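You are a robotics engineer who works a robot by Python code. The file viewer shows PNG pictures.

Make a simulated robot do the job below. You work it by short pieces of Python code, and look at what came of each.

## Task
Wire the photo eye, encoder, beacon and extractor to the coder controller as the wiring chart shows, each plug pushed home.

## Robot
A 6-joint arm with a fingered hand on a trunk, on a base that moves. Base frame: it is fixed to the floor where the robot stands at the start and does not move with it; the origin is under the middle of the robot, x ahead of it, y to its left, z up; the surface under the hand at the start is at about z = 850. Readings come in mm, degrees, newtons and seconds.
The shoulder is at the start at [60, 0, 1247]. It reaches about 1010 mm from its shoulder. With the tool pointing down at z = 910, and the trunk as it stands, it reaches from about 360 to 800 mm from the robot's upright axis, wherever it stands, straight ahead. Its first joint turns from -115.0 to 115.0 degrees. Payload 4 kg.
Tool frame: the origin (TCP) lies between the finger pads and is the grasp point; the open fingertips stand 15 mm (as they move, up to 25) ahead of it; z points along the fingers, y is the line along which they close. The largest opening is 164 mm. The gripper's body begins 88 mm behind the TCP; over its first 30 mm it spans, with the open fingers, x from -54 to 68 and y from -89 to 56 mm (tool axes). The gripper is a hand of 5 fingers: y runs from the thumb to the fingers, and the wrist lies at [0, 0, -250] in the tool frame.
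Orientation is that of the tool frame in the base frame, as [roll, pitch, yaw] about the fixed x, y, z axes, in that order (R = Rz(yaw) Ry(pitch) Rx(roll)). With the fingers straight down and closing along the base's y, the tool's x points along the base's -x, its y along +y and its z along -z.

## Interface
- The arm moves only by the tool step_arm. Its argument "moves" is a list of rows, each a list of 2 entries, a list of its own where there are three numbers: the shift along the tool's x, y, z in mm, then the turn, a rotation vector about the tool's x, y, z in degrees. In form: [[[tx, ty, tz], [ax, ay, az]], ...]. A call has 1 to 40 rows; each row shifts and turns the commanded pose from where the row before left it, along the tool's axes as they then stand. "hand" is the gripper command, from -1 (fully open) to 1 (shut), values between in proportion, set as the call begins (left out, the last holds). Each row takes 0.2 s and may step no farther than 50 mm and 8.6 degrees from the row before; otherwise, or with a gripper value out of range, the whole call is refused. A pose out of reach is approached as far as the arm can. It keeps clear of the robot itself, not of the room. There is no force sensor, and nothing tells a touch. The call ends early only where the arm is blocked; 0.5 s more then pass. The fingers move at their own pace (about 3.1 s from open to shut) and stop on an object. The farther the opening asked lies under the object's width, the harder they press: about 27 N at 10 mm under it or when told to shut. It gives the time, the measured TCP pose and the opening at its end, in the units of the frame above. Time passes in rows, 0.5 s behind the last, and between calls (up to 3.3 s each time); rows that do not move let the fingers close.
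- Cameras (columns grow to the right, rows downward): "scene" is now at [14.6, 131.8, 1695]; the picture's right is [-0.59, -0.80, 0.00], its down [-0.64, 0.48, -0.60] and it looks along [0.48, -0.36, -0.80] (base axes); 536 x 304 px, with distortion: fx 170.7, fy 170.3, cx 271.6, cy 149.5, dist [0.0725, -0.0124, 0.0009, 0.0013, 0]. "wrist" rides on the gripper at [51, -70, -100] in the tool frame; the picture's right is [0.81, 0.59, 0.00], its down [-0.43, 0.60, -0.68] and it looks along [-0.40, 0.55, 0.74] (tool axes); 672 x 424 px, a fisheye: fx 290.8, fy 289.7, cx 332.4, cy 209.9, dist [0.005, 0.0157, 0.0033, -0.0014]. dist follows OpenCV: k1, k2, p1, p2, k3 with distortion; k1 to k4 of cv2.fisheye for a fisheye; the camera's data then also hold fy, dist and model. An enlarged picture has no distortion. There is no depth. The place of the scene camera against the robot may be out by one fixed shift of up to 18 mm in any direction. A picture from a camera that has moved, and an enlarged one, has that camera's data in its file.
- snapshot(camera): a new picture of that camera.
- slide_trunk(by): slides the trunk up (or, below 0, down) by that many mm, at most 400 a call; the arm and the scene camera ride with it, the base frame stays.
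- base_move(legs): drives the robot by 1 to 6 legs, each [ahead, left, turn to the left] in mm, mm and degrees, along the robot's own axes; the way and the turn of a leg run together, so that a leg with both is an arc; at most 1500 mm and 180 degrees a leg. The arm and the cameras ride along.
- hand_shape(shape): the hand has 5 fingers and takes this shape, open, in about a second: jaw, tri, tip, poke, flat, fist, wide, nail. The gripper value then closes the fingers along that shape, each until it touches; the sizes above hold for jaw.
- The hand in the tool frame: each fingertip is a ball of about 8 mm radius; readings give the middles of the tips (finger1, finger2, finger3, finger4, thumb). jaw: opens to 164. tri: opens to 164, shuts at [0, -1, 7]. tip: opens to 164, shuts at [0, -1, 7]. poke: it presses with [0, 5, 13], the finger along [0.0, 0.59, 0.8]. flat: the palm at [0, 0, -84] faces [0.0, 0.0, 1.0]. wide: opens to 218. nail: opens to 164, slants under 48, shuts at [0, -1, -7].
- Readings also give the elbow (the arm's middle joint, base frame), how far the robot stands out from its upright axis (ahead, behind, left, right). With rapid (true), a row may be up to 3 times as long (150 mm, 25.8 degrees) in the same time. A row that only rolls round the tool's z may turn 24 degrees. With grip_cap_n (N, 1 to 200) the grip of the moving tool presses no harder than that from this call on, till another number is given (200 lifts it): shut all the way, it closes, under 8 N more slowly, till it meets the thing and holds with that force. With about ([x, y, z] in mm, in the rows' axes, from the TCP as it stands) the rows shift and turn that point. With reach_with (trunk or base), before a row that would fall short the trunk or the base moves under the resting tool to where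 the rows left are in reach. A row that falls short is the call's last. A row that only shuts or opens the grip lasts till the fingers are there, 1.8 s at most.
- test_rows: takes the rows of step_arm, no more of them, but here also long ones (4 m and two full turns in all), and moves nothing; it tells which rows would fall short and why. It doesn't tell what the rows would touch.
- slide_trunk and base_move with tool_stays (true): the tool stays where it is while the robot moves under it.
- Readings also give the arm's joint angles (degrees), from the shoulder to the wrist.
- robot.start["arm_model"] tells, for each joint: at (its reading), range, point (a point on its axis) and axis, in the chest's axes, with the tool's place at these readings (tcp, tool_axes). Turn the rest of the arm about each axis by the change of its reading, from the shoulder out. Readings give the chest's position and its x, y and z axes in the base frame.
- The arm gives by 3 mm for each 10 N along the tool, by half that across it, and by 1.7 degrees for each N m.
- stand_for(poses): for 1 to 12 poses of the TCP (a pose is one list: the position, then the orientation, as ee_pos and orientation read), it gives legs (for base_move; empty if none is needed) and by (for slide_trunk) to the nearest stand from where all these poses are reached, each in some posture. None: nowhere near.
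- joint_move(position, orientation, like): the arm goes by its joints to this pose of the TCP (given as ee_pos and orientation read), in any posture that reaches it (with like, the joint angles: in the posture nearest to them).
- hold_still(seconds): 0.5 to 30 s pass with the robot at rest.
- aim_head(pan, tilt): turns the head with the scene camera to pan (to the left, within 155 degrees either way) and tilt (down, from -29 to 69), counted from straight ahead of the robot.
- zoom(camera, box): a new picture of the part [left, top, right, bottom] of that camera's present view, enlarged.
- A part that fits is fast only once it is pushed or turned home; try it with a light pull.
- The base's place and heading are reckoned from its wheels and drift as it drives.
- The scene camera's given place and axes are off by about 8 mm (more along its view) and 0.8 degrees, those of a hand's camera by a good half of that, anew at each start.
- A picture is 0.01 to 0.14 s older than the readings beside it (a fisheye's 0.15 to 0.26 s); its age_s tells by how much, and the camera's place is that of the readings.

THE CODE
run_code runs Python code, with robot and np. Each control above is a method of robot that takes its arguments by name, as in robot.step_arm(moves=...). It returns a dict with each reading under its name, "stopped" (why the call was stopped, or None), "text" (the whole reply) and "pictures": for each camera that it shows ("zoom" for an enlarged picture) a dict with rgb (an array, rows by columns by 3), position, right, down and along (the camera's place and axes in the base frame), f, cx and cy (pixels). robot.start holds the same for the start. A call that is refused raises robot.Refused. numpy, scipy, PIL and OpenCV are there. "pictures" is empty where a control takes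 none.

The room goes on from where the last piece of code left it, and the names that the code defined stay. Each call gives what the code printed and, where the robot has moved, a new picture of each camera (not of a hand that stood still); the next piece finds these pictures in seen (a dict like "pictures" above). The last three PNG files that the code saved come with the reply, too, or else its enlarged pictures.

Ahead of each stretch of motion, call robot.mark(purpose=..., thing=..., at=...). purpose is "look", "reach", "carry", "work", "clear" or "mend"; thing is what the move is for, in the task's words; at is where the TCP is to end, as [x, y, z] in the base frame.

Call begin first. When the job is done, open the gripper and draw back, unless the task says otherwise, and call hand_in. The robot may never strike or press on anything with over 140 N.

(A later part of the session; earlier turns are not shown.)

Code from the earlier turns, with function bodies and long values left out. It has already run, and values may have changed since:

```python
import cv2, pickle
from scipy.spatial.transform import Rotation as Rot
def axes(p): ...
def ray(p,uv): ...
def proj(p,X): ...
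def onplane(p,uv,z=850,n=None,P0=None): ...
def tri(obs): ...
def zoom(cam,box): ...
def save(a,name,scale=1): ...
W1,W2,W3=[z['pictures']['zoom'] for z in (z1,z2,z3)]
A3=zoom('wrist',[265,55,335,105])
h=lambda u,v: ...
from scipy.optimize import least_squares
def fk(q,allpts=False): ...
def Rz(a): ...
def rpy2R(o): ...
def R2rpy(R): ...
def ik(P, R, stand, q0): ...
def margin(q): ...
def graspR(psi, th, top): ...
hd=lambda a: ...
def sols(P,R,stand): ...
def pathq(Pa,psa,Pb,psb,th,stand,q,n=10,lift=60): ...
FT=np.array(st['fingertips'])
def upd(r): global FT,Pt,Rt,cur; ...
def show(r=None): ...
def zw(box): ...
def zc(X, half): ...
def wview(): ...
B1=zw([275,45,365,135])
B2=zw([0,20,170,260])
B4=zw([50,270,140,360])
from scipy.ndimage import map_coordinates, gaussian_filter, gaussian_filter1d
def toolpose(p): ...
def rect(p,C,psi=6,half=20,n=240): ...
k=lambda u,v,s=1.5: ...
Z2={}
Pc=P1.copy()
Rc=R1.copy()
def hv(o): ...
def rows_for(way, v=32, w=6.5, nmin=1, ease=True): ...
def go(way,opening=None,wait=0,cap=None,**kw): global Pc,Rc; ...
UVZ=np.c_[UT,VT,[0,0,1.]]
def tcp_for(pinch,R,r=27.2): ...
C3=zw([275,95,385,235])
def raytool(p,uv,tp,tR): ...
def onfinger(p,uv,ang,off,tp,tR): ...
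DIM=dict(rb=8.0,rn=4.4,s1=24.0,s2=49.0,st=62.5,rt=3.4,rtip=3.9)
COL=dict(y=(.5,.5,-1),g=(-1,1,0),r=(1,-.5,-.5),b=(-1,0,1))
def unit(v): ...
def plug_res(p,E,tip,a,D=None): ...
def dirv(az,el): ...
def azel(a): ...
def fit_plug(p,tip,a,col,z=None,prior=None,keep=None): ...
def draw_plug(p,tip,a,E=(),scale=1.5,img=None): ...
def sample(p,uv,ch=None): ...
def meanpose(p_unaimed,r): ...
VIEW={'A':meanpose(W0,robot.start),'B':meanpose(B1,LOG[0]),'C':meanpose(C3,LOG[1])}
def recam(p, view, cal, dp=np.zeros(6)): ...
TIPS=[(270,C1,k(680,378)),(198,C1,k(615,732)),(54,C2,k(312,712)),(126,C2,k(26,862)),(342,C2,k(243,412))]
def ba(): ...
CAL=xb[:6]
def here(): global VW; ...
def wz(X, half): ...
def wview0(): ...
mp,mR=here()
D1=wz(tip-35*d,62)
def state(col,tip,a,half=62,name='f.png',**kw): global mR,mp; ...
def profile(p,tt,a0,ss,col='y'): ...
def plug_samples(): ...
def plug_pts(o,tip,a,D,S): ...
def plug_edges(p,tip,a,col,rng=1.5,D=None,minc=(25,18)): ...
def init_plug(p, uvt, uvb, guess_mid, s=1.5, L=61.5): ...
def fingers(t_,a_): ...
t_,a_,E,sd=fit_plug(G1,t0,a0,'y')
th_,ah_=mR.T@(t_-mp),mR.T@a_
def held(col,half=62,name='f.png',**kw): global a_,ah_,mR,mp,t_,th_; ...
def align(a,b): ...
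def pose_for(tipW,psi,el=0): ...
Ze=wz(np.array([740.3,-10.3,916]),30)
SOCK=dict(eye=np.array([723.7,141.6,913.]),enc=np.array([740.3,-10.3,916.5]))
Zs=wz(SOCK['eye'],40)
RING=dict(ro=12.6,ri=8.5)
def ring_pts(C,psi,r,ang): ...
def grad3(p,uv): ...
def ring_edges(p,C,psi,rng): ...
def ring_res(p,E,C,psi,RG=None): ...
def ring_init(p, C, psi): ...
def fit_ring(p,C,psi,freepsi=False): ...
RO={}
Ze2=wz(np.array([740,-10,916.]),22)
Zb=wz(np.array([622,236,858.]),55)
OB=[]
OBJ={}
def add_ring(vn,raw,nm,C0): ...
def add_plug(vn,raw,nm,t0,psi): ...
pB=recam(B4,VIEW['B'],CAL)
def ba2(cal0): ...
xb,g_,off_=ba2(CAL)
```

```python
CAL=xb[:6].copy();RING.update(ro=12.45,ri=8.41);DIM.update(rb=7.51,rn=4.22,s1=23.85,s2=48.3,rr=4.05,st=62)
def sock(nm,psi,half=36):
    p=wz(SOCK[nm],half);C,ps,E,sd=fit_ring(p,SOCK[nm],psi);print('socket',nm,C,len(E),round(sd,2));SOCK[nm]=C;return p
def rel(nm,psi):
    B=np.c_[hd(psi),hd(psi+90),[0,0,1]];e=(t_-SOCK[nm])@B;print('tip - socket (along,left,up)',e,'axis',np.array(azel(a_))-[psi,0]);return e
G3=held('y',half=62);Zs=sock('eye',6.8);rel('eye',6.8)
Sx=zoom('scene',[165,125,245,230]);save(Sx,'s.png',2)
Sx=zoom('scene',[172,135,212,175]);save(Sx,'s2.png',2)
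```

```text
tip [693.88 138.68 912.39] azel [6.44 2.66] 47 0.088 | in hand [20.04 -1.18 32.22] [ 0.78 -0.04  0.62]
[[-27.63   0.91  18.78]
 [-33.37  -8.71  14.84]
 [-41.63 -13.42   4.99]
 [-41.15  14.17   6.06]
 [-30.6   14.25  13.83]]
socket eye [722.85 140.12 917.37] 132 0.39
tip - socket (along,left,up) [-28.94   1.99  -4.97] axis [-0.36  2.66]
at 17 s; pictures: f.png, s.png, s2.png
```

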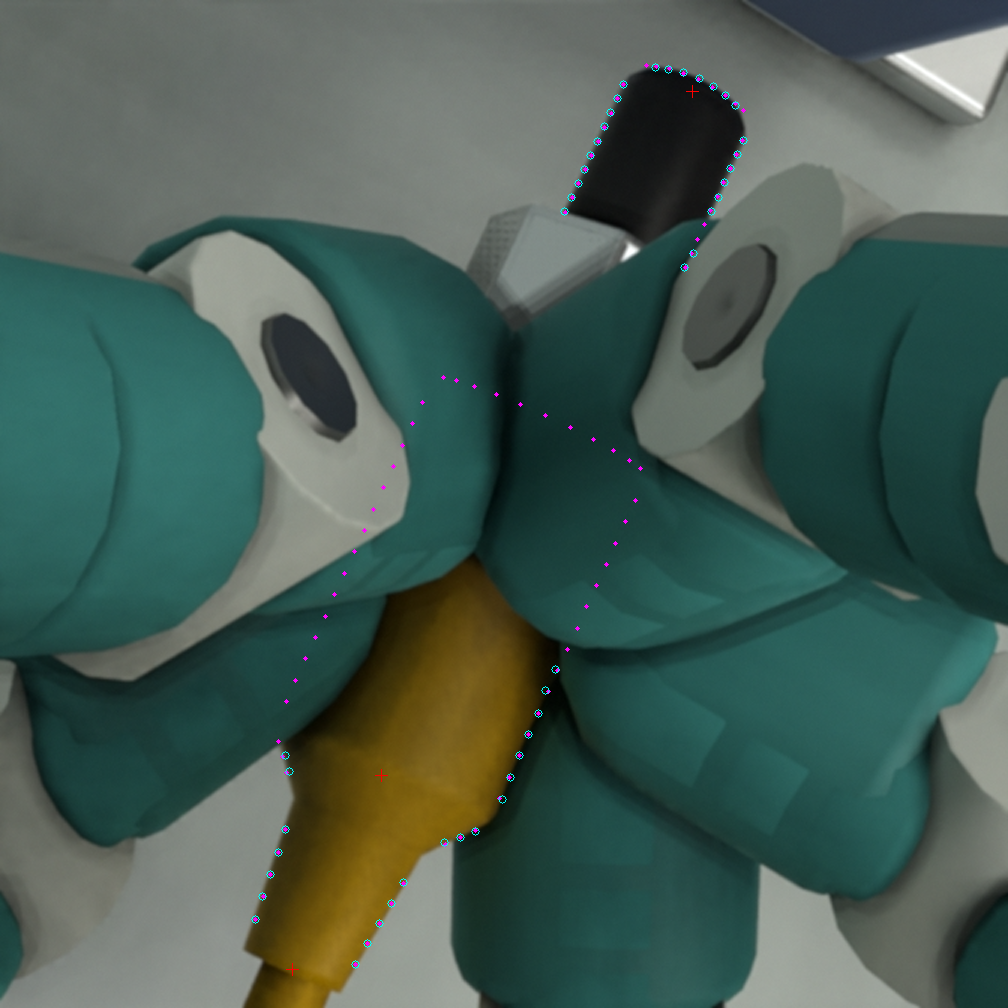

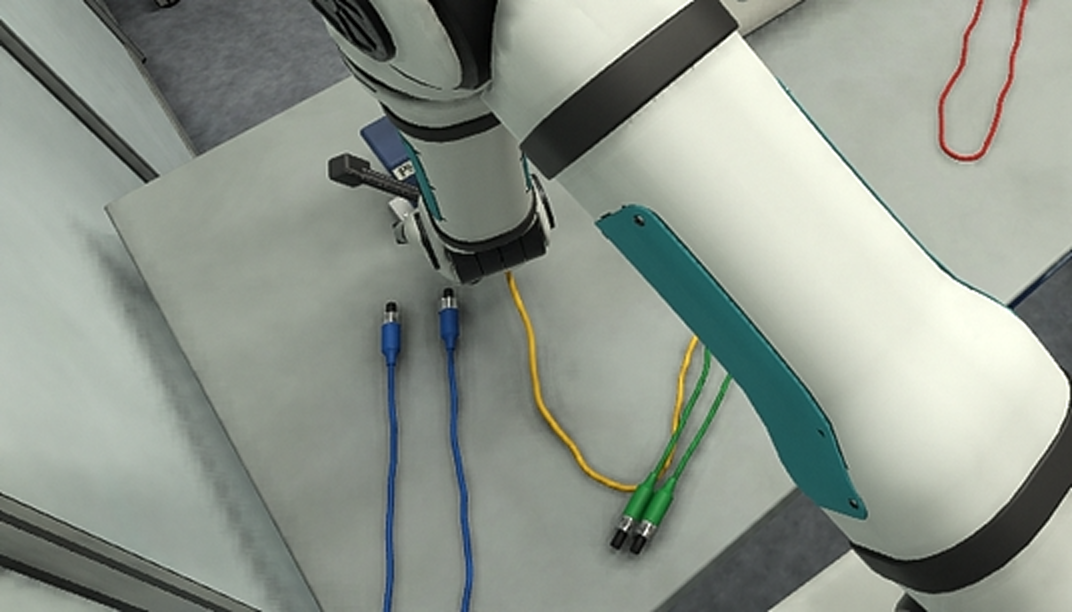

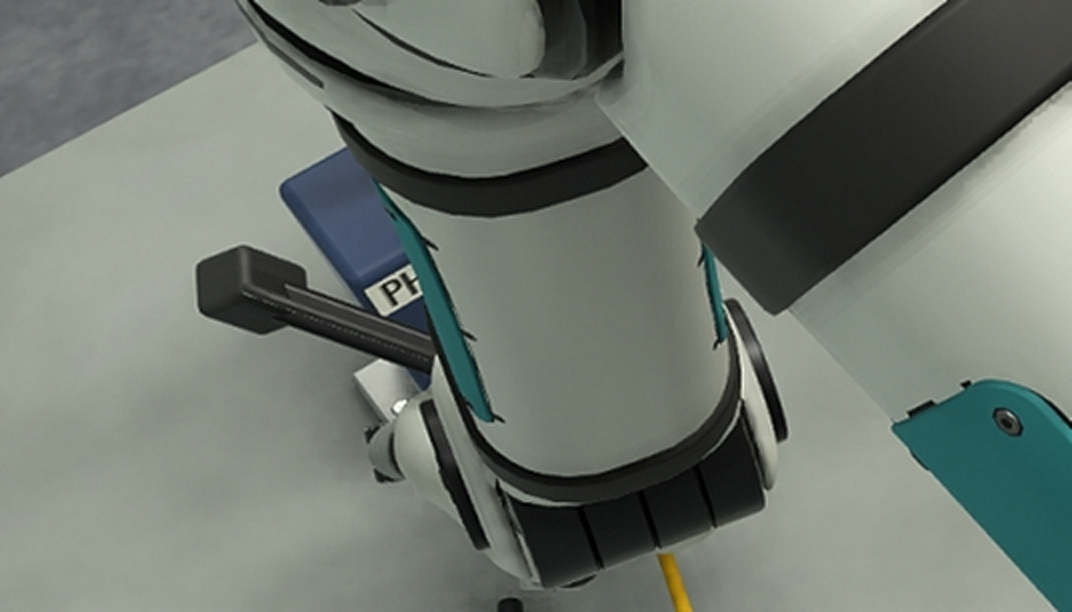

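```python
sub=lambda e:not(e[0][0]=='nut' or (e[0][0]=='body' and (e[0][2]<40)))
for nm,p,t0,ps in [('y',D1,[608.7,-209.8,857],-77.9),('b',Zb,[660.5,233,856],-18.5)]:
    q=recam(p['raw'],p['view'],CAL)
    for kp in (None,sub):
        t,a,E,sd=fit_plug(q,np.array(t0,float),hd(ps),nm,keep=kp);print(nm,t,np.array(azel(a)),len(E),round(sd,3))
t,a,E,sd=fit_plug(G3,t_,a_,'y');r=plug_res(G3,E,t,a)
for kind in ('nose','tip','body','cone','rel'):
    for sg in (-1,0,1):
        v=[q for e,q in zip(E,r) if e[0][0]==kind and e[0][1]==sg]
        if v: print(kind,sg,np.array(v))
```

```text
y [ 608.34 -209.81  856.52] [-78.15  -0.87] 78 0.095
y [ 608.27 -209.58  856.46] [-79.88  -5.23] 51 0.111
b [660.51 232.71 858.04] [-19.25   2.7 ] 75 0.068
b [660.61 233.08 856.58] [-18.18  -1.23] 51 0.094
nose -1 [ 0.    0.   -0.02 -0.04 -0.04 -0.06 -0.05 -0.05 -0.05 -0.13]
nose 1 [-0.03 -0.04 -0.02 -0.04 -0.06 -0.05 -0.11  0.03]
tip 0 [ 0.12  0.02 -0.07 -0.1  -0.08  0.    0.14]
body 1 [ 0.17  0.22 -0.    0.05 -0.02 -0.1  -0.2 ]
cone -1 [0.22 0.2 ]
cone 1 [-0.08 -0.03  0.17]
rel -1 [ 0.01  0.01 -0.02 -0.02 -0.02]
rel 1 [ 0.02  0.    0.01 -0.    0.  ]
at 17 s; pictures: none, as the robot has not moved
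```

```python
clean=lambda e:e[0][0] in('nose','tip','rel','cone')
for nm,p,t0,ps in [('y',recam(D1['raw'],D1['view'],CAL),[608.5,-209.8,856.5],-77.9),('b',recam(Zb['raw'],Zb['view'],CAL),[660.5,233,856],-18.5),('y',recam(C3,VIEW['C'],CAL),[608.5,-209.8,856.5],-77.9),('y',recam(B1,VIEW['B'],CAL),[607.5,-209.8,856.5],-77.9)]:
    t,a,E,sd=fit_plug(p,np.array(t0,float),hd(ps),nm,prior=lambda t,a:[a[2]*3000])
    Ec=[e for e in E if clean(e) or e[0][0]=='nut']
    s=least_squares(lambda x:plug_res(p,Ec,x[:3],hd(x[3]),dict(DIM,rr=x[4],s2=x[5],s1=x[6])),np.r_[t,azel(a)[0],4.05,48.3,23.85],loss='soft_l1',f_scale=.05);print(nm,s.x,np.std(s.fun))
# edge profile across the body
p=recam(D1['raw'],D1['view'],CAL);t,a,E,sd=fit_plug(p,np.array([608.5,-209.8,856.5]),hd(-77.9),'y')
w=(p['position']-t);e2=unit(np.cross(a,w))
for s in (30,44):
    x=np.arange(6.6,8.5,.12)
    for sg in (1,-1):
        uv=proj(p,t-a*s+sg*x[:,None]*e2).round().astype(int);print(s,sg,[tuple(int(c) for c in p['rgb'][v,u]) for u,v in uv])
```

```text
y [ 608.66 -209.35  857.54  -77.8     3.95   47.97   23.52] 0.05569162230551241
b [660.14 233.54 855.45 -18.49   4.03  48.46  23.69] 0.058457662577552146
y [ 608.33 -210.01  855.73  -78.14    4.15   48.64   23.75] 0.07715876674922463
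y [ 606.74 -210.77  855.73  -77.98    4.17   48.39   23.65] 0.06699659211802353
30 1 [(190, 149, 16), (189, 148, 18), (184, 143, 18), (178, 138, 23), (174, 135, 28), (167, 131, 39), (162, 130, 52), (144, 122, 72), (124, 113, 82), (104, 103, 90), (102, 105, 97), (103, 106, 100), (102, 106, 100), (106, 109, 103), (105, 108, 102), (105, 108, 102)]
30 -1 [(92, 69, 15), (91, 69, 17), (90, 69, 19), (87, 66, 19), (85, 66, 21), (82, 63, 21), (80, 62, 26), (83, 68, 35), (80, 67, 40), (64, 54, 33), (36, 29, 17), (27, 23, 14), (27, 23, 17), (27, 24, 17), (32, 27, 18), (38, 33, 22)]
44 1 [(182, 142, 15), (177, 138, 15), (174, 135, 15), (172, 134, 16), (165, 127, 18), (159, 124, 20), (147, 116, 26), (135, 108, 31), (54, 42, 11), (27, 22, 5), (19, 19, 7), (26, 28, 10), (49, 53, 20), (59, 64, 21), (61, 69, 21), (52, 62, 15)]
44 -1 [(90, 61, 4), (90, 60, 3), (92, 61, 4), (94, 60, 4), (97, 63, 7), (99, 65, 7), (106, 72, 13), (113, 79, 20), (111, 81, 28), (89, 64, 22), (46, 32, 8), (29, 21, 5), (27, 23, 12), (28, 23, 11), (37, 31, 17), (41, 33, 18)]
at 17 s; pictures: none, as the robot has not moved
```

```python
def plug_edges(p,tip,a,col,rng=1.5,D=None,minc=(25,15)):
    D=D or DIM;S=plug_samples();o=np.array(p['position'],float)
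    X,Y=plug_pts(o,tip,a,D,S);u=proj(p,X);nn=proj(p,Y)-u;nn/=np.linalg.norm(nn,axis=1)[:,None]
    sc=p['f']/((tip-o)@p['along']);t=np.arange(-rng*sc,rng*sc,.25)
    uv=u[:,None]+t[None,:,None]*nn[:,None];Ic=sample(p,uv,COL[col]);Ig=sample(p,uv)
    out=[];hgt,wid=p['rgb'].shape[:2]
    for i,s in enumerate(S):
        if not(3<u[i,0]<wid-3 and 3<u[i,1]<hgt-3): continue
        dark=s[0] in('nose','tip');I=Ig[i] if dark else -Ic[i]
        g=gaussian_filter1d(I,4,order=1,mode='nearest');j=int(np.argmax(g))
        if j<3 or j>len(t)-4: continue
        lo,hi=I[max(j-16,0)],I[min(j+16,len(t)-1)]
        if hi-lo<minc[int(dark)]: continue
        tt=t[j]+np.arange(-8,8.01,.25);g=grad3(p,u[i]+tt[:,None]*nn[i]);g[np.abs(tt-t[j])>6]=0;j=int(np.argmax(g))
        if g[j]<1.2: continue
        jj=slice(max(j-8,0),j+9);ww=np.clip(g[jj]-.6*g[j],0,None);tj=(tt[jj]*ww).sum()/ww.sum()
        out.append((s,u[i]+tj*nn[i],nn[i]))
    return out
REF=[('y',recam(D1['raw'],D1['view'],CAL),[608.5,-209.8,856.5],-77.9),('b',recam(Zb['raw'],Zb['view'],CAL),[660.5,233,856],-18.5),('y',recam(C3,VIEW['C'],CAL),[608.5,-209.8,856.5],-77.9),('y',recam(C3,VIEW['C'],CAL),[556,-201.5,856.5],-71),('y',recam(B1,VIEW['B'],CAL),[607.5,-209.8,856.5],-77.9),('y',recam(B1,VIEW['B'],CAL),[555,-201.5,856.5],-71)]
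for nm,p,t0,ps in REF:
    t,a,E,sd=fit_plug(p,np.array(t0,float),hd(ps),nm,prior=lambda t,a:[a[2]*3000])
    s=least_squares(lambda x:plug_res(p,E,x[:3],hd(x[3]),dict(DIM,rr=x[4],s2=x[5],s1=x[6],rn=x[7],rb=7.5)),np.r_[t,azel(a)[0],4.05,48.3,23.85,4.22],loss='soft_l1',f_scale=.05);print(nm,s.x,np.std(s.fun).round(3),len(E))
```

```text
y [ 608.99 -208.75  858.72  -77.94    4.     47.79   23.4     4.2 ] 0.042 75
b [660.65 232.95 857.19 -18.53   4.03  48.53  24.06   4.19] 0.07 82
y [ 608.53 -209.3   857.04  -78.15    4.09   48.5    23.71    4.2 ] 0.065 60
y [ 556.51 -200.38  858.2   -71.36    4.05   48.2    23.64    4.19] 0.074 72
y [ 606.59 -207.41  860.83  -78.07    4.03   48.06   23.5     4.19] 0.059 74
y [ 554.34 -198.83  861.34  -71.11    4.03   47.99   23.53    4.19] 0.065 75
at 17 s; pictures: none, as the robot has not moved
```

```python
DIM.update(rb=7.5,rn=4.19,s1=23.6,s2=48.1,rr=4.03)
old=[o for o in OB if o[2]=='plug'];OB=[o for o in OB if o[2]=='ring']
import io,contextlib
with contextlib.redirect_stdout(io.StringIO()):
    for vn,raw,_,nm,_ in old:
        z=xb[off_[nm]:];add_plug(vn,raw,nm,z[:3],z[3])
xb,g_,off_=ba2(CAL)
```

```text
cal [-0.98 -2.18 -0.42 -0.55  0.06  0.45]
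A [-0.01  0.23 -0.11  0.03  0.   -0.03]
B [ 1.58  0.39  0.44  0.02 -0.21  0.09]
C [ 0.07 -0.47  0.05 -0.07 -0.04  0.05]
D [ 0.09 -0.22 -0.03 -0.02 -0.04 -0.02]
E [-0.02 -0.24 -0.12 -0.07  0.02 -0.06]
F [ 0.04 -0.01 -0.15  0.09  0.04 -0.02]
eye [723.95 139.68 915.5 ]
enc [741.4   -9.04 916.58]
c1 [ 760.72 -163.45  915.08]
c2 [ 765.03 -209.1   916.79]
y1 [ 608.87 -209.68  857.72  -78.14    0.05]
y2 [ 556.32 -201.52  857.18  -71.04    0.53]
b2 [660.56 233.04 857.13 -18.37  -0.07]
b1 [644.93 184.54 858.36 -20.34   3.13]
[ 12.56   8.46   6.91   7.51   4.2   23.64  48.41   4.04 857.68  35.4    6.76  -0.01  -0.23]
[0.3, 1.0, 0.3, 2.0, 0.7, 0.4, 0.6, 0.6, 0.5, 2.4, 0.3, 0.2, 0.4, 1.7, 0.1, 0.4, 0.3, 0.7, 0.4, 0.3, 0.2, 0.2, 1.1, 0.4, 0.7, 0.3, 0.5, 0.8, 0.3, 0.1, 0.9, 0.8, 3.3, 0.6, 1.4, 0.2, 0.1, 0.7, 0.0]
sd [0.79 0.74 0.91 0.09 0.08 0.13] [0.04 0.03 0.17 0.03 0.03 0.1  0.16 0.04 1.12 0.59 0.83 0.37 0.47]
at 17 s; pictures: none, as the robot has not moved
```

```python
def centres():
    out=[]
    for vn,raw,kind,nm,E in OB:
        p=recam(raw,VIEW[vn],CAL)
        if kind=='ring':
            s=least_squares(lambda x:ring_res(p,E,x,6.9),OBJ[nm],loss='soft_l1',f_scale=.5);pts=[(nm,s.x,'ring')]
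        else:
            z=OBJ[nm];s=least_squares(lambda x:plug_res(p,E,x[:3],hd(x[3])),z[:4],loss='soft_l1',f_scale=.06);pts=[(nm,s.x[:3]-28*hd(s.x[3]),'plug')]
        for n,X,kd in pts:
            out.append((vn,raw,n,kd,proj(p,X)[0],np.linalg.norm(X-p['position'])))
    return out
CE=centres()
def ba3(sp=.6,sr=.08):
    vs=sorted({o[0] for o in CE});names=sorted({o[2] for o in CE})
    x0=np.r_[CAL,np.zeros(6*len(vs)),np.ravel([OBJ[n][:3] for n in names]),1,1,34.5,6.5]
    def f(x,pr=False):
        cal=x[:6];dp=dict(zip(vs,x[6:6+6*len(vs)].reshape(-1,6)));X=dict(zip(names,x[6+6*len(vs):-4].reshape(-1,3)));y=x[-4:]
        r=[cal[:3]/4,cal[3:]/.4]+[np.r_[d[:3]/sp,d[3:]/sr] for d in dp.values()]
        for vn,raw,n,kd,uv,D in CE:
            p=recam(raw,VIEW[vn],cal,dp[vn]);o,d=ray(p,uv);w=X[n]-o;e=w-d*(w@d);sD=np.hypot(.002*D,D*D/raw['f']*.25/20)
            rr=np.r_[e/(.15+D/raw['f']*.3),(w@d-D*y[0 if kd=='ring' else 1])/sD];r.append(rr)
            if pr: print(vn,n,e,round(w@d-D*y[0 if kd=='ring' else 1],2),round(D))
        r.append([(y[2]-35)/.8,(y[3]-6.5)/1.]);v=VIEW['C']
        for ang,p,uv in TIPS: r.append((proj(recam(p,v,cal),v[0]+v[1]@(hd(ang)*y[2]+[0,0,y[3]]))[0]-uv)/8)
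        if pr: print('cal',cal,'\n',dp,'\n',X,'\nscales',y[:2].round(4).tolist(),y[2:])
        return np.concatenate(r)
    s=least_squares(f,x0);f(s.x,True);print('chi2',2*s.cost,'dof',len(s.fun)-len(x0)-len(CE),np.sqrt(np.diag(np.linalg.inv(s.jac.T@s.jac)))[[0,1,2,3,4,5,-4,-3]].round(4).tolist());return s.x
x3=ba3()
```

```text
F eye [-0.    0.02 -0.01] -0.05 159
B eye [ 0.05 -0.07 -0.01] 0.15 333
A eye [-0.14  0.12  0.02] -5.7 701
E enc [-0.09 -0.1  -0.09] 0.43 209
F enc [-0.13 -0.04 -0.03] -0.22 255
B enc [0.2  0.09 0.1 ] 0.33 316
A enc [ 0.07 -0.03  0.03] 4.27 622
A c1 [0.05 0.01 0.04] 0.15 588
A c2 [ 0.03 -0.01  0.02] 2.73 581
B c1 [-0.1  -0.01 -0.06] 2.2 365
B c2 [-0.07  0.01 -0.05] -5.28 399
D y1 [ 0.   -0.03  0.01] -0.02 157
C y1 [ 0.07  0.   -0.01] -0.25 213
C y2 [-0.09 -0.03  0.05] 0.13 226
B y1 [-0.04  0.01 -0.01] 0.21 387
B y2 [ 0.09  0.03 -0.03] 0.44 386
A y1 [-0.06  0.01 -0.02] 0.09 564
A y2 [0.02 0.01 0.  ] 0.64 550
F b2 [0.13 0.02 0.  ] -0.07 194
B b2 [-0.27 -0.01 -0.04] -2.21 411
B b1 [0. 0. 0.] 0.0 388
cal [-1.08 -1.9  -1.63 -0.53  0.19  0.47] 
 {'A': array([-0.22,  0.33,  0.04,  0.05,  0.02,  0.04]), 'B': array([ 1.15,  0.46,  0.01,  0.04, -0.07,  0.09]), 'C': array([-0.13, -0.18,  0.45, -0.01,  0.01,  0.  ]), 'D': array([ 0.07, -0.26,  0.13, -0.  , -0.  ,  0.  ]), 'E': array([-0.34, -0.39, -0.45, -0.02,  0.02, -0.01]), 'F': array([-0.53,  0.04, -0.18,  0.02, -0.01, -0.11])} 
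 {'b1': array([617.63, 196.82, 852.7 ]), 'b2': array([633.1 , 242.15, 856.3 ]), 'c1': array([ 757.3 , -162.66,  918.83]), 'c2': array([ 762.55, -208.25,  918.97]), 'enc': array([739.55,  -9.03, 918.08]), 'eye': array([721.78, 139.77, 917.9 ]), 'y1': array([ 602.14, -181.9 ,  857.21]), 'y2': array([ 545.93, -174.37,  857.22])} 
scales [1.0002, 1.0127] [35.63  6.26]
chi2 27.41421909751785 dof 47 [0.855, 0.7411, 0.9594, 0.0981, 0.1139, 0.1383, 0.003, 0.0025]
at 17 s; pictures: none, as the robot has not moved
```

```python
CAL=x3[:6].copy();sc_=x3[-3]
for kk in ('rb','rn','s1','s2','rr'): DIM[kk]*=sc_
print(DIM)
G3=held('y',half=62);Zs=sock('eye',6.9);e=rel('eye',6.9)
for nm,p,t0,ps in [('y',D1,[608.7,-209.8,857],-77.9),('b',Zb,[660.5,233,856],-18.5)]:
    q=recam(p['raw'],p['view'],CAL)
    for kp in (None,sub):
        t,a,E,sd=fit_plug(q,np.array(t0,float),hd(ps),nm,keep=kp);print(nm,t,np.array(azel(a)),len(E),round(sd,3))
```

```text
{'rb': np.float64(7.595061850794998), 'rn': np.float64(4.243107887310806), 's1': np.float64(23.899127957168265), 's2': np.float64(48.70966333643192), 'st': 62, 'rt': 3.4, 'rtip': 3.9, 'rr': np.float64(4.081079901160513)}
tip [694.   137.39 910.56] azel [ 4.13 -2.78] 47 0.11 | in hand [18.85  0.1  33.63] [ 0.72 -0.    0.69]
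[[-29.42   1.05  17.91]
 [-34.37  -8.77  13.46]
 [-41.46 -13.8    2.89]
 [-42.2   13.79   3.94]
 [-32.44  14.28  12.68]]
socket eye [722.45 139.75 917.98] 132 0.35
tip - socket (along,left,up) [-28.53   1.08  -7.43] axis [-2.77 -2.78]
y [ 607.86 -209.33  856.87] [-78.48  -1.19] 78 0.061
y [ 607.79 -209.34  856.73] [-78.96  -2.47] 51 0.046
b [660.2  232.62 858.03] [-19.09   2.17] 81 0.096
b [660.37 233.15 855.96] [-18.23  -0.94] 51 0.087
at 17 s; pictures: f.png
```

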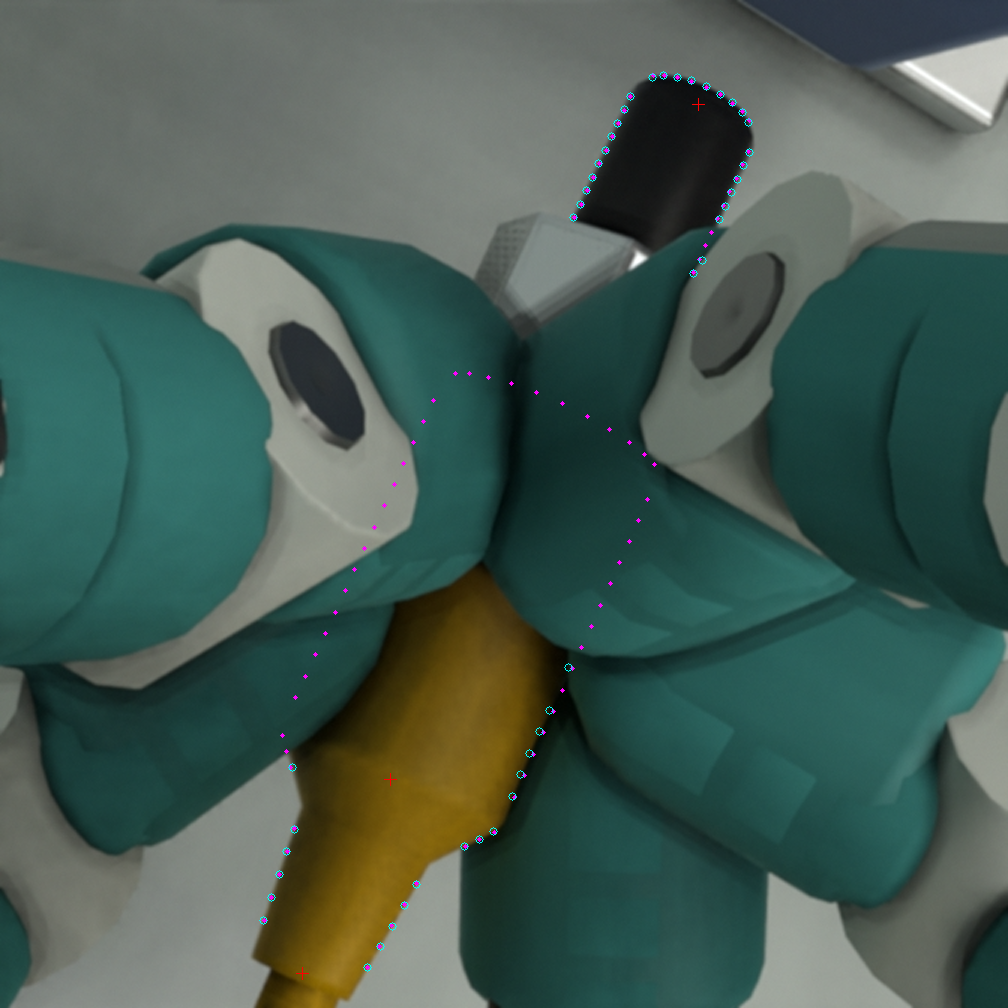

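```python
def shift(psi,dv,dpsi=0,dele=0):
    # new commanded pose: the plug's tip moved by dv (along,left,up), turned about the tip
    B=np.c_[hd(psi),hd(psi+90),[0,0,1]]
    dR=Rot.from_rotvec(np.radians(dpsi)*np.array([0,0,1.])-np.radians(dele)*hd(psi+90)).as_matrix()
    R=dR@Rc;return Pc+Rc@th_+B@np.array(dv,float)-R@th_,R
w1=shift(6.9,[14,-e[1],-e[2]],2.3,1.5);w2=shift(6.9,[-e[0]-4,-e[1],-e[2]],2.3,1.5)
robot.mark(purpose='carry',thing='yellow lead plug to photo eye',at=w2[0].tolist())
r=go([w1,w2],v=8)
G4=held('y',half=70);Zs=sock('eye',6.9);e=rel('eye',6.9);save(Zs,'s.png',1.5)
```

```text
rows 6 t 18.6 err [ 0.62 -0.22 -1.16] [-0.03  0.24  0.16] open 30.4 q [-14.3, 44.3, 0.0, 113.0, 15.5, -20.6, 99.3]
tip [714.32 143.1  930.46] azel [15.07 19.77] 37 0.092 | in hand [25.57 -5.07 21.41] [ 0.91 -0.14  0.38]
[[-22.76  -0.35  13.54]
 [-30.31  -9.31  11.61]
 [-41.36 -13.14   4.5 ]
 [-37.78  14.24   4.47]
 [-25.57  13.21   9.12]]
socket eye [724.67 139.39 917.23] 132 0.51
tip - socket (along,left,up) [-9.82  4.94 13.22] axis [ 8.17 19.77]
at 19 s; pictures: scene, wrist, f.png, s.png
```

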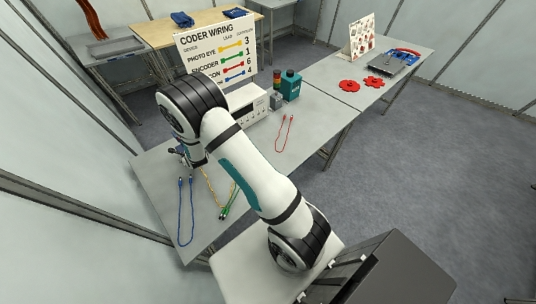

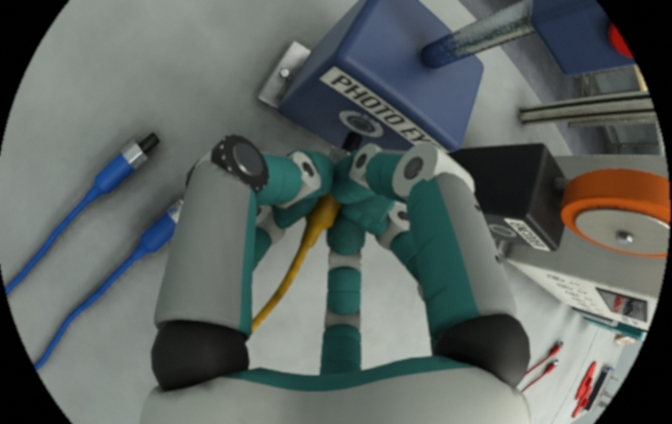

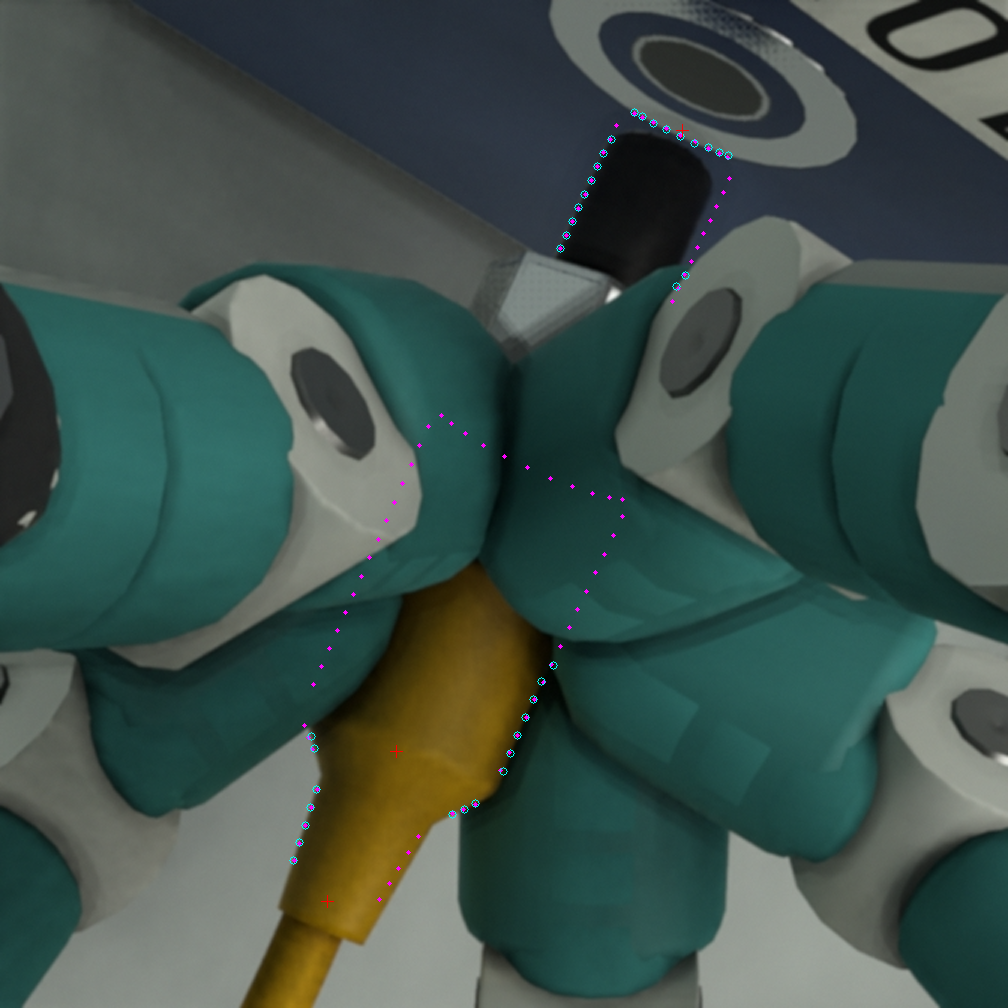

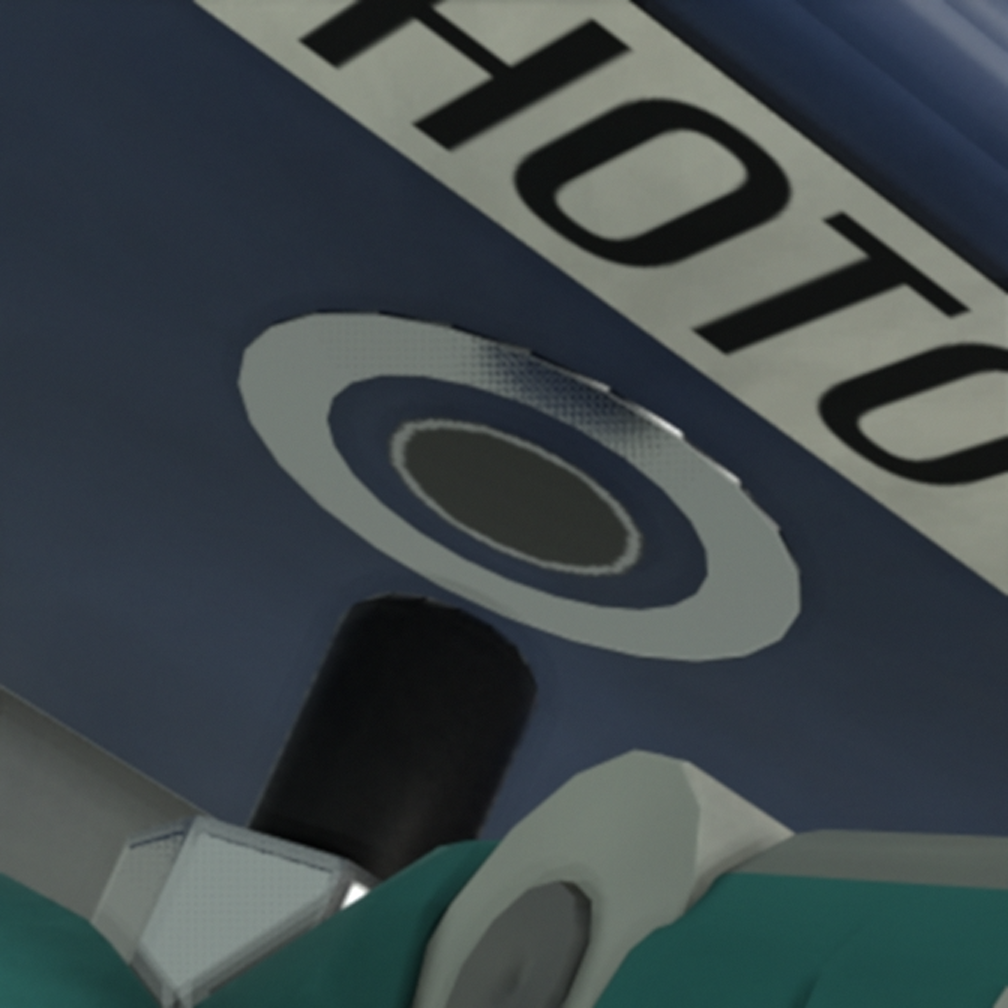

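```python
def fit_plug(p,tip,a,col,z=None,prior=None,keep=None,rngs=(2.5,1.5,.8)):
    x=np.r_[tip,azel(a)]
    for rng in rngs:
        E=plug_edges(p,x[:3],dirv(*x[3:]),col,rng)
        if keep: E=[e for e in E if keep(e)]
        def f(x):
            r=plug_res(p,E,x[:3],dirv(*x[3:]))/.06
            if z is not None: r=np.r_[r,(x[2]-z)*10,x[4]*10]
            if prior: r=np.r_[r,prior(x[:3],dirv(*x[3:]))]
            return r
        s=least_squares(f,x,loss='cauchy',f_scale=2);x=s.x
    r=plug_res(p,E,x[:3],dirv(*x[3:]));E=[e for e,q in zip(E,r) if abs(q)<.3]
    return x[:3],dirv(*x[3:]),E,np.std(r[abs(r)<.3])
v3=G3['view'];t,a,E,sd=fit_plug(G3,np.array([694.,137.39,910.56]),dirv(4.13,-2.78),'y',rngs=(.8,))
th_,ah_=v3[1].T@(t-v3[0]),v3[1].T@a;TH0,AH0=th_.copy(),ah_.copy()
t_=mp+mR@th_;a_=mR@ah_;e=rel('eye',6.9)
G4=held('y',half=62,rngs=(.7,.6));e=rel('eye',6.9)
```

```text
tip - socket (along,left,up) [-6.7   0.12  0.7 ] axis [1.01 2.31]
tip [718.12 138.49 916.72] azel [ 7.11 -1.02] 44 0.088 | in hand [18.65 -0.06 33.71] [ 0.72 -0.01  0.69]
[[-29.23   1.1   18.26]
 [-34.3   -8.66  13.8 ]
 [-41.49 -13.57   3.24]
 [-41.95  14.02   4.42]
 [-32.14  14.38  13.1 ]]
tip - socket (along,left,up) [-6.61 -0.1  -0.51] axis [ 0.21 -1.02]
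at 19 s; pictures: f.png
```

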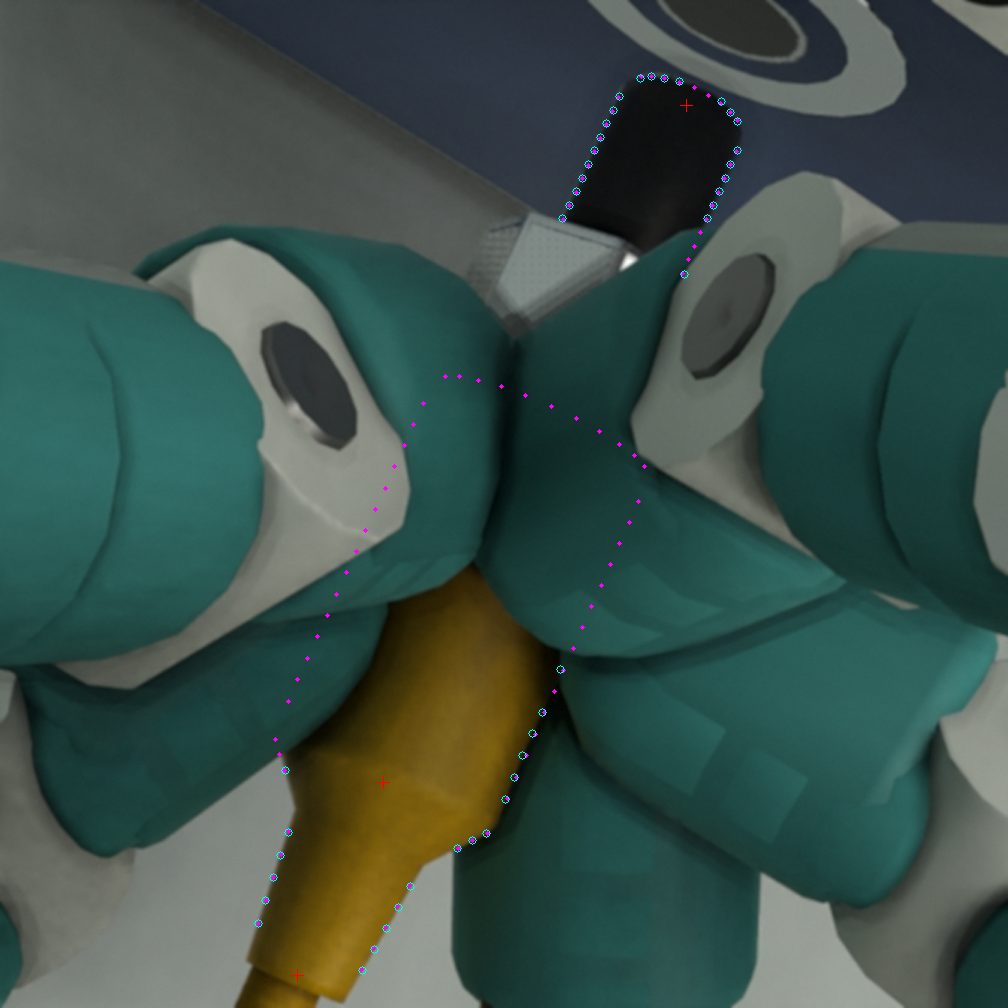

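```python
w2=shift(6.9,[6.6+7,0.1,0.2])
robot.mark(purpose='work',thing='push yellow plug into photo eye',at=w2[0].tolist())
r=go([w2],v=3)
mp,mR=here();Zs=wz(mp+mR@th_-8*hd(6.9),62);save(Zs,'s.png',1.5);print(FT@UVZ)
t_=mp+mR@th_;a_=mR@ah_;e=rel('eye',6.9)
```

```text
rows 7 t 20.4 err [-1.57 -2.15  0.04] [-0.19  0.49  0.27] open 30.7 q [-14.1, 45.2, 0.0, 110.7, 16.3, -19.0, 98.2]
[[ 10.15  -0.8    0.3 ]
 [  2.95  10.     0.1 ]
 [ -9.51  13.73   3.1 ]
 [ -8.74 -13.56   1.4 ]
 [  4.35 -14.04   1.9 ]]
tip - socket (along,left,up) [ 5.04 -1.06  0.05] axis [ 0.23 -1.25]
at 20 s; pictures: scene, wrist, s.png
```

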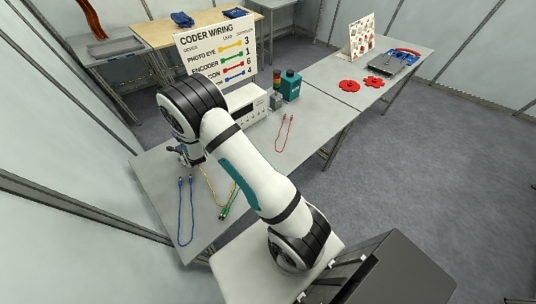

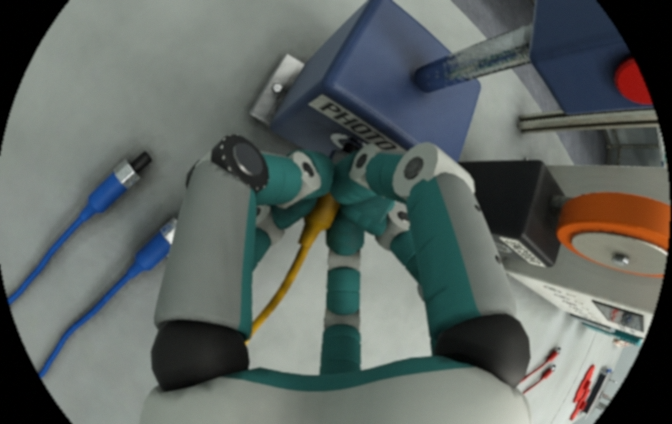

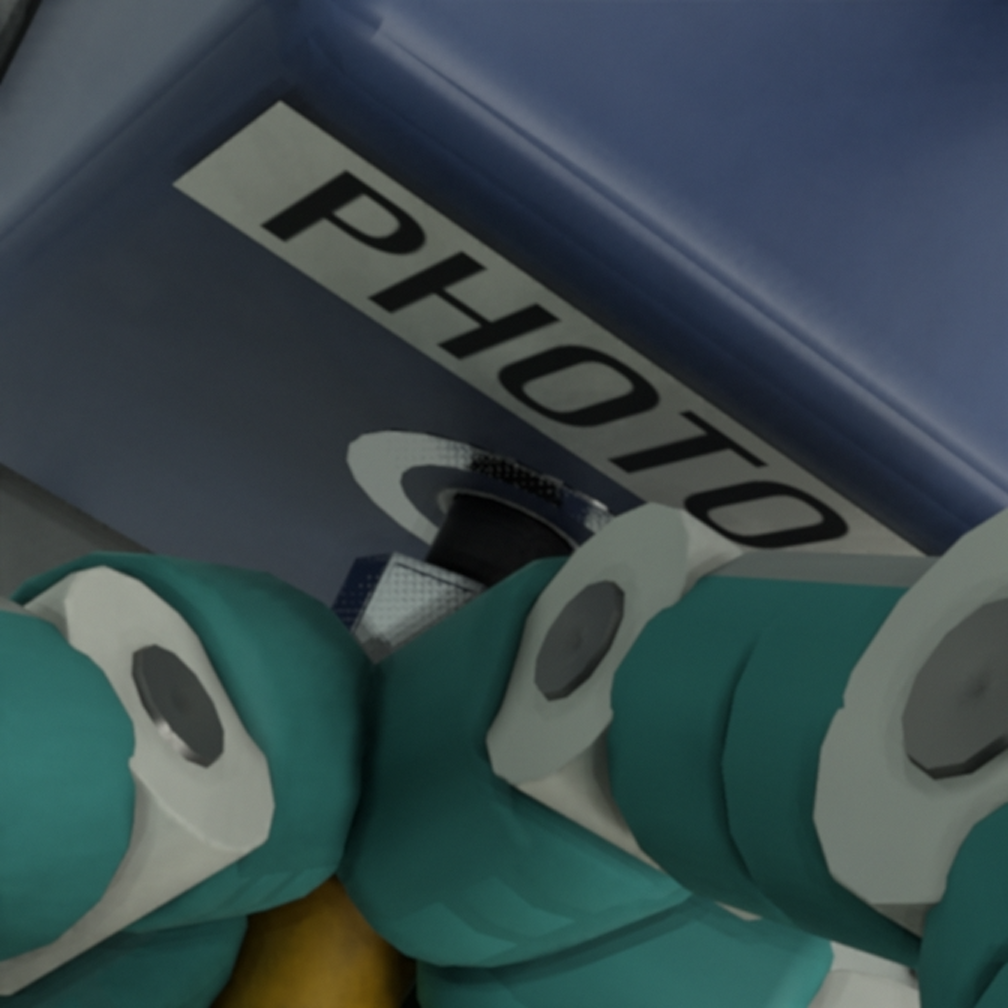

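```python
w2=shift(6.9,[10.5,0.2,0])
robot.mark(purpose='work',thing='push yellow plug home in photo eye',at=w2[0].tolist())
r=go([w2],v=3,wait=1)
def peek(nm,psi,name='s.png',half=75):
    global mp,mR,t_,a_
    mp,mR=here();p=wz(mp+mR@th_-25*hd(psi),half);print(FT@UVZ)
    t_=mp+mR@th_;a_=mR@ah_;e=rel(nm,psi);save(draw_plug(p,t_,a_),name);return p
H1=peek('eye',6.9)
```

```text
rows 7 t 21.9 err [-4.07 -0.71 -1.76] [-0.16  0.59  0.07] open 30.9 q [-14.0, 45.9, 0.0, 109.0, 17.3, -17.8, 97.2]
[[  8.41  -0.    -0.5 ]
 [  2.95  10.     0.1 ]
 [-10.15  12.79   1.9 ]
 [ -8.74 -13.56   1.4 ]
 [  4.36 -12.46   0.6 ]]
tip - socket (along,left,up) [13.52 -0.04 -1.29] axis [ 0.13 -1.37]
at 22 s; pictures: scene, wrist, s.png
```

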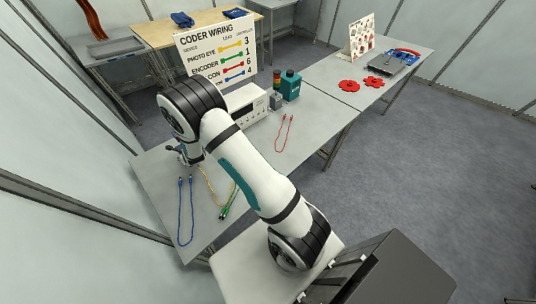

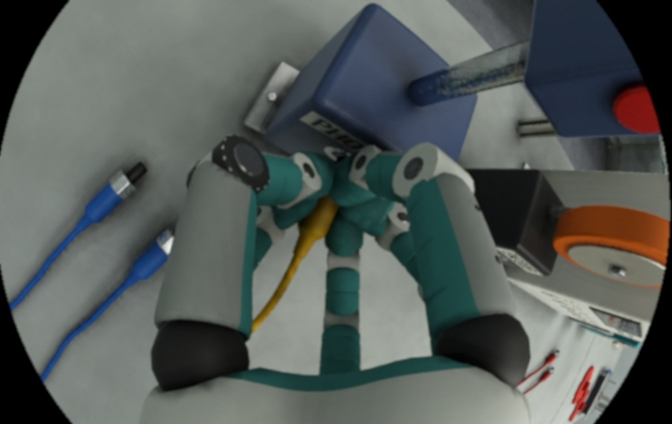

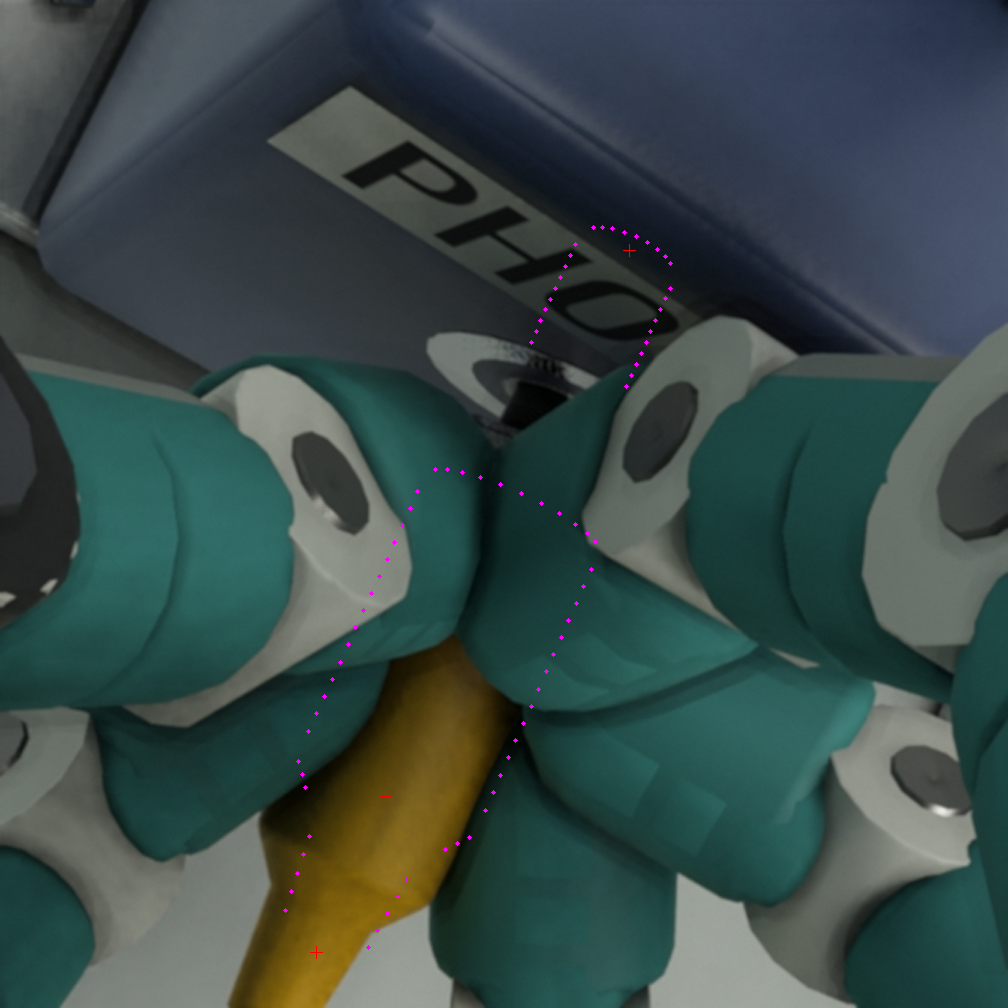

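```python
Hz=wz(SOCK['eye']-3*hd(6.9),28);save(Hz,'s.png',1.5)
p=wz(t_-45*hd(6.9),50)
tg=t_-6*hd(6.9)
rear=lambda e:e[0][0] in('body','cone','rel')
t,a,E,sd=fit_plug(p,tg,a_,'y',keep=rear,prior=lambda t,a:np.r_[(t-SOCK['eye'])@hd(96.9)/.5,(t[2]-SOCK['eye'][2])/.5]);print(t-SOCK['eye'],azel(a),len(E),sd);save(draw_plug(p,t,a,E),'f.png');print(fingers(t,a))
```

```text
[ 7.09  1.26 -0.37] (np.float64(6.8893414596674765), np.float64(0.9359836221654332)) 24 0.11035594975405505
[[-24.    -0.17  17.85]
 [-27.79 -10.14  13.81]
 [-36.45 -12.87   3.79]
 [-35.47  13.48   5.06]
 [-26.18  12.31  14.33]]
at 22 s; pictures: s.png, f.png
```

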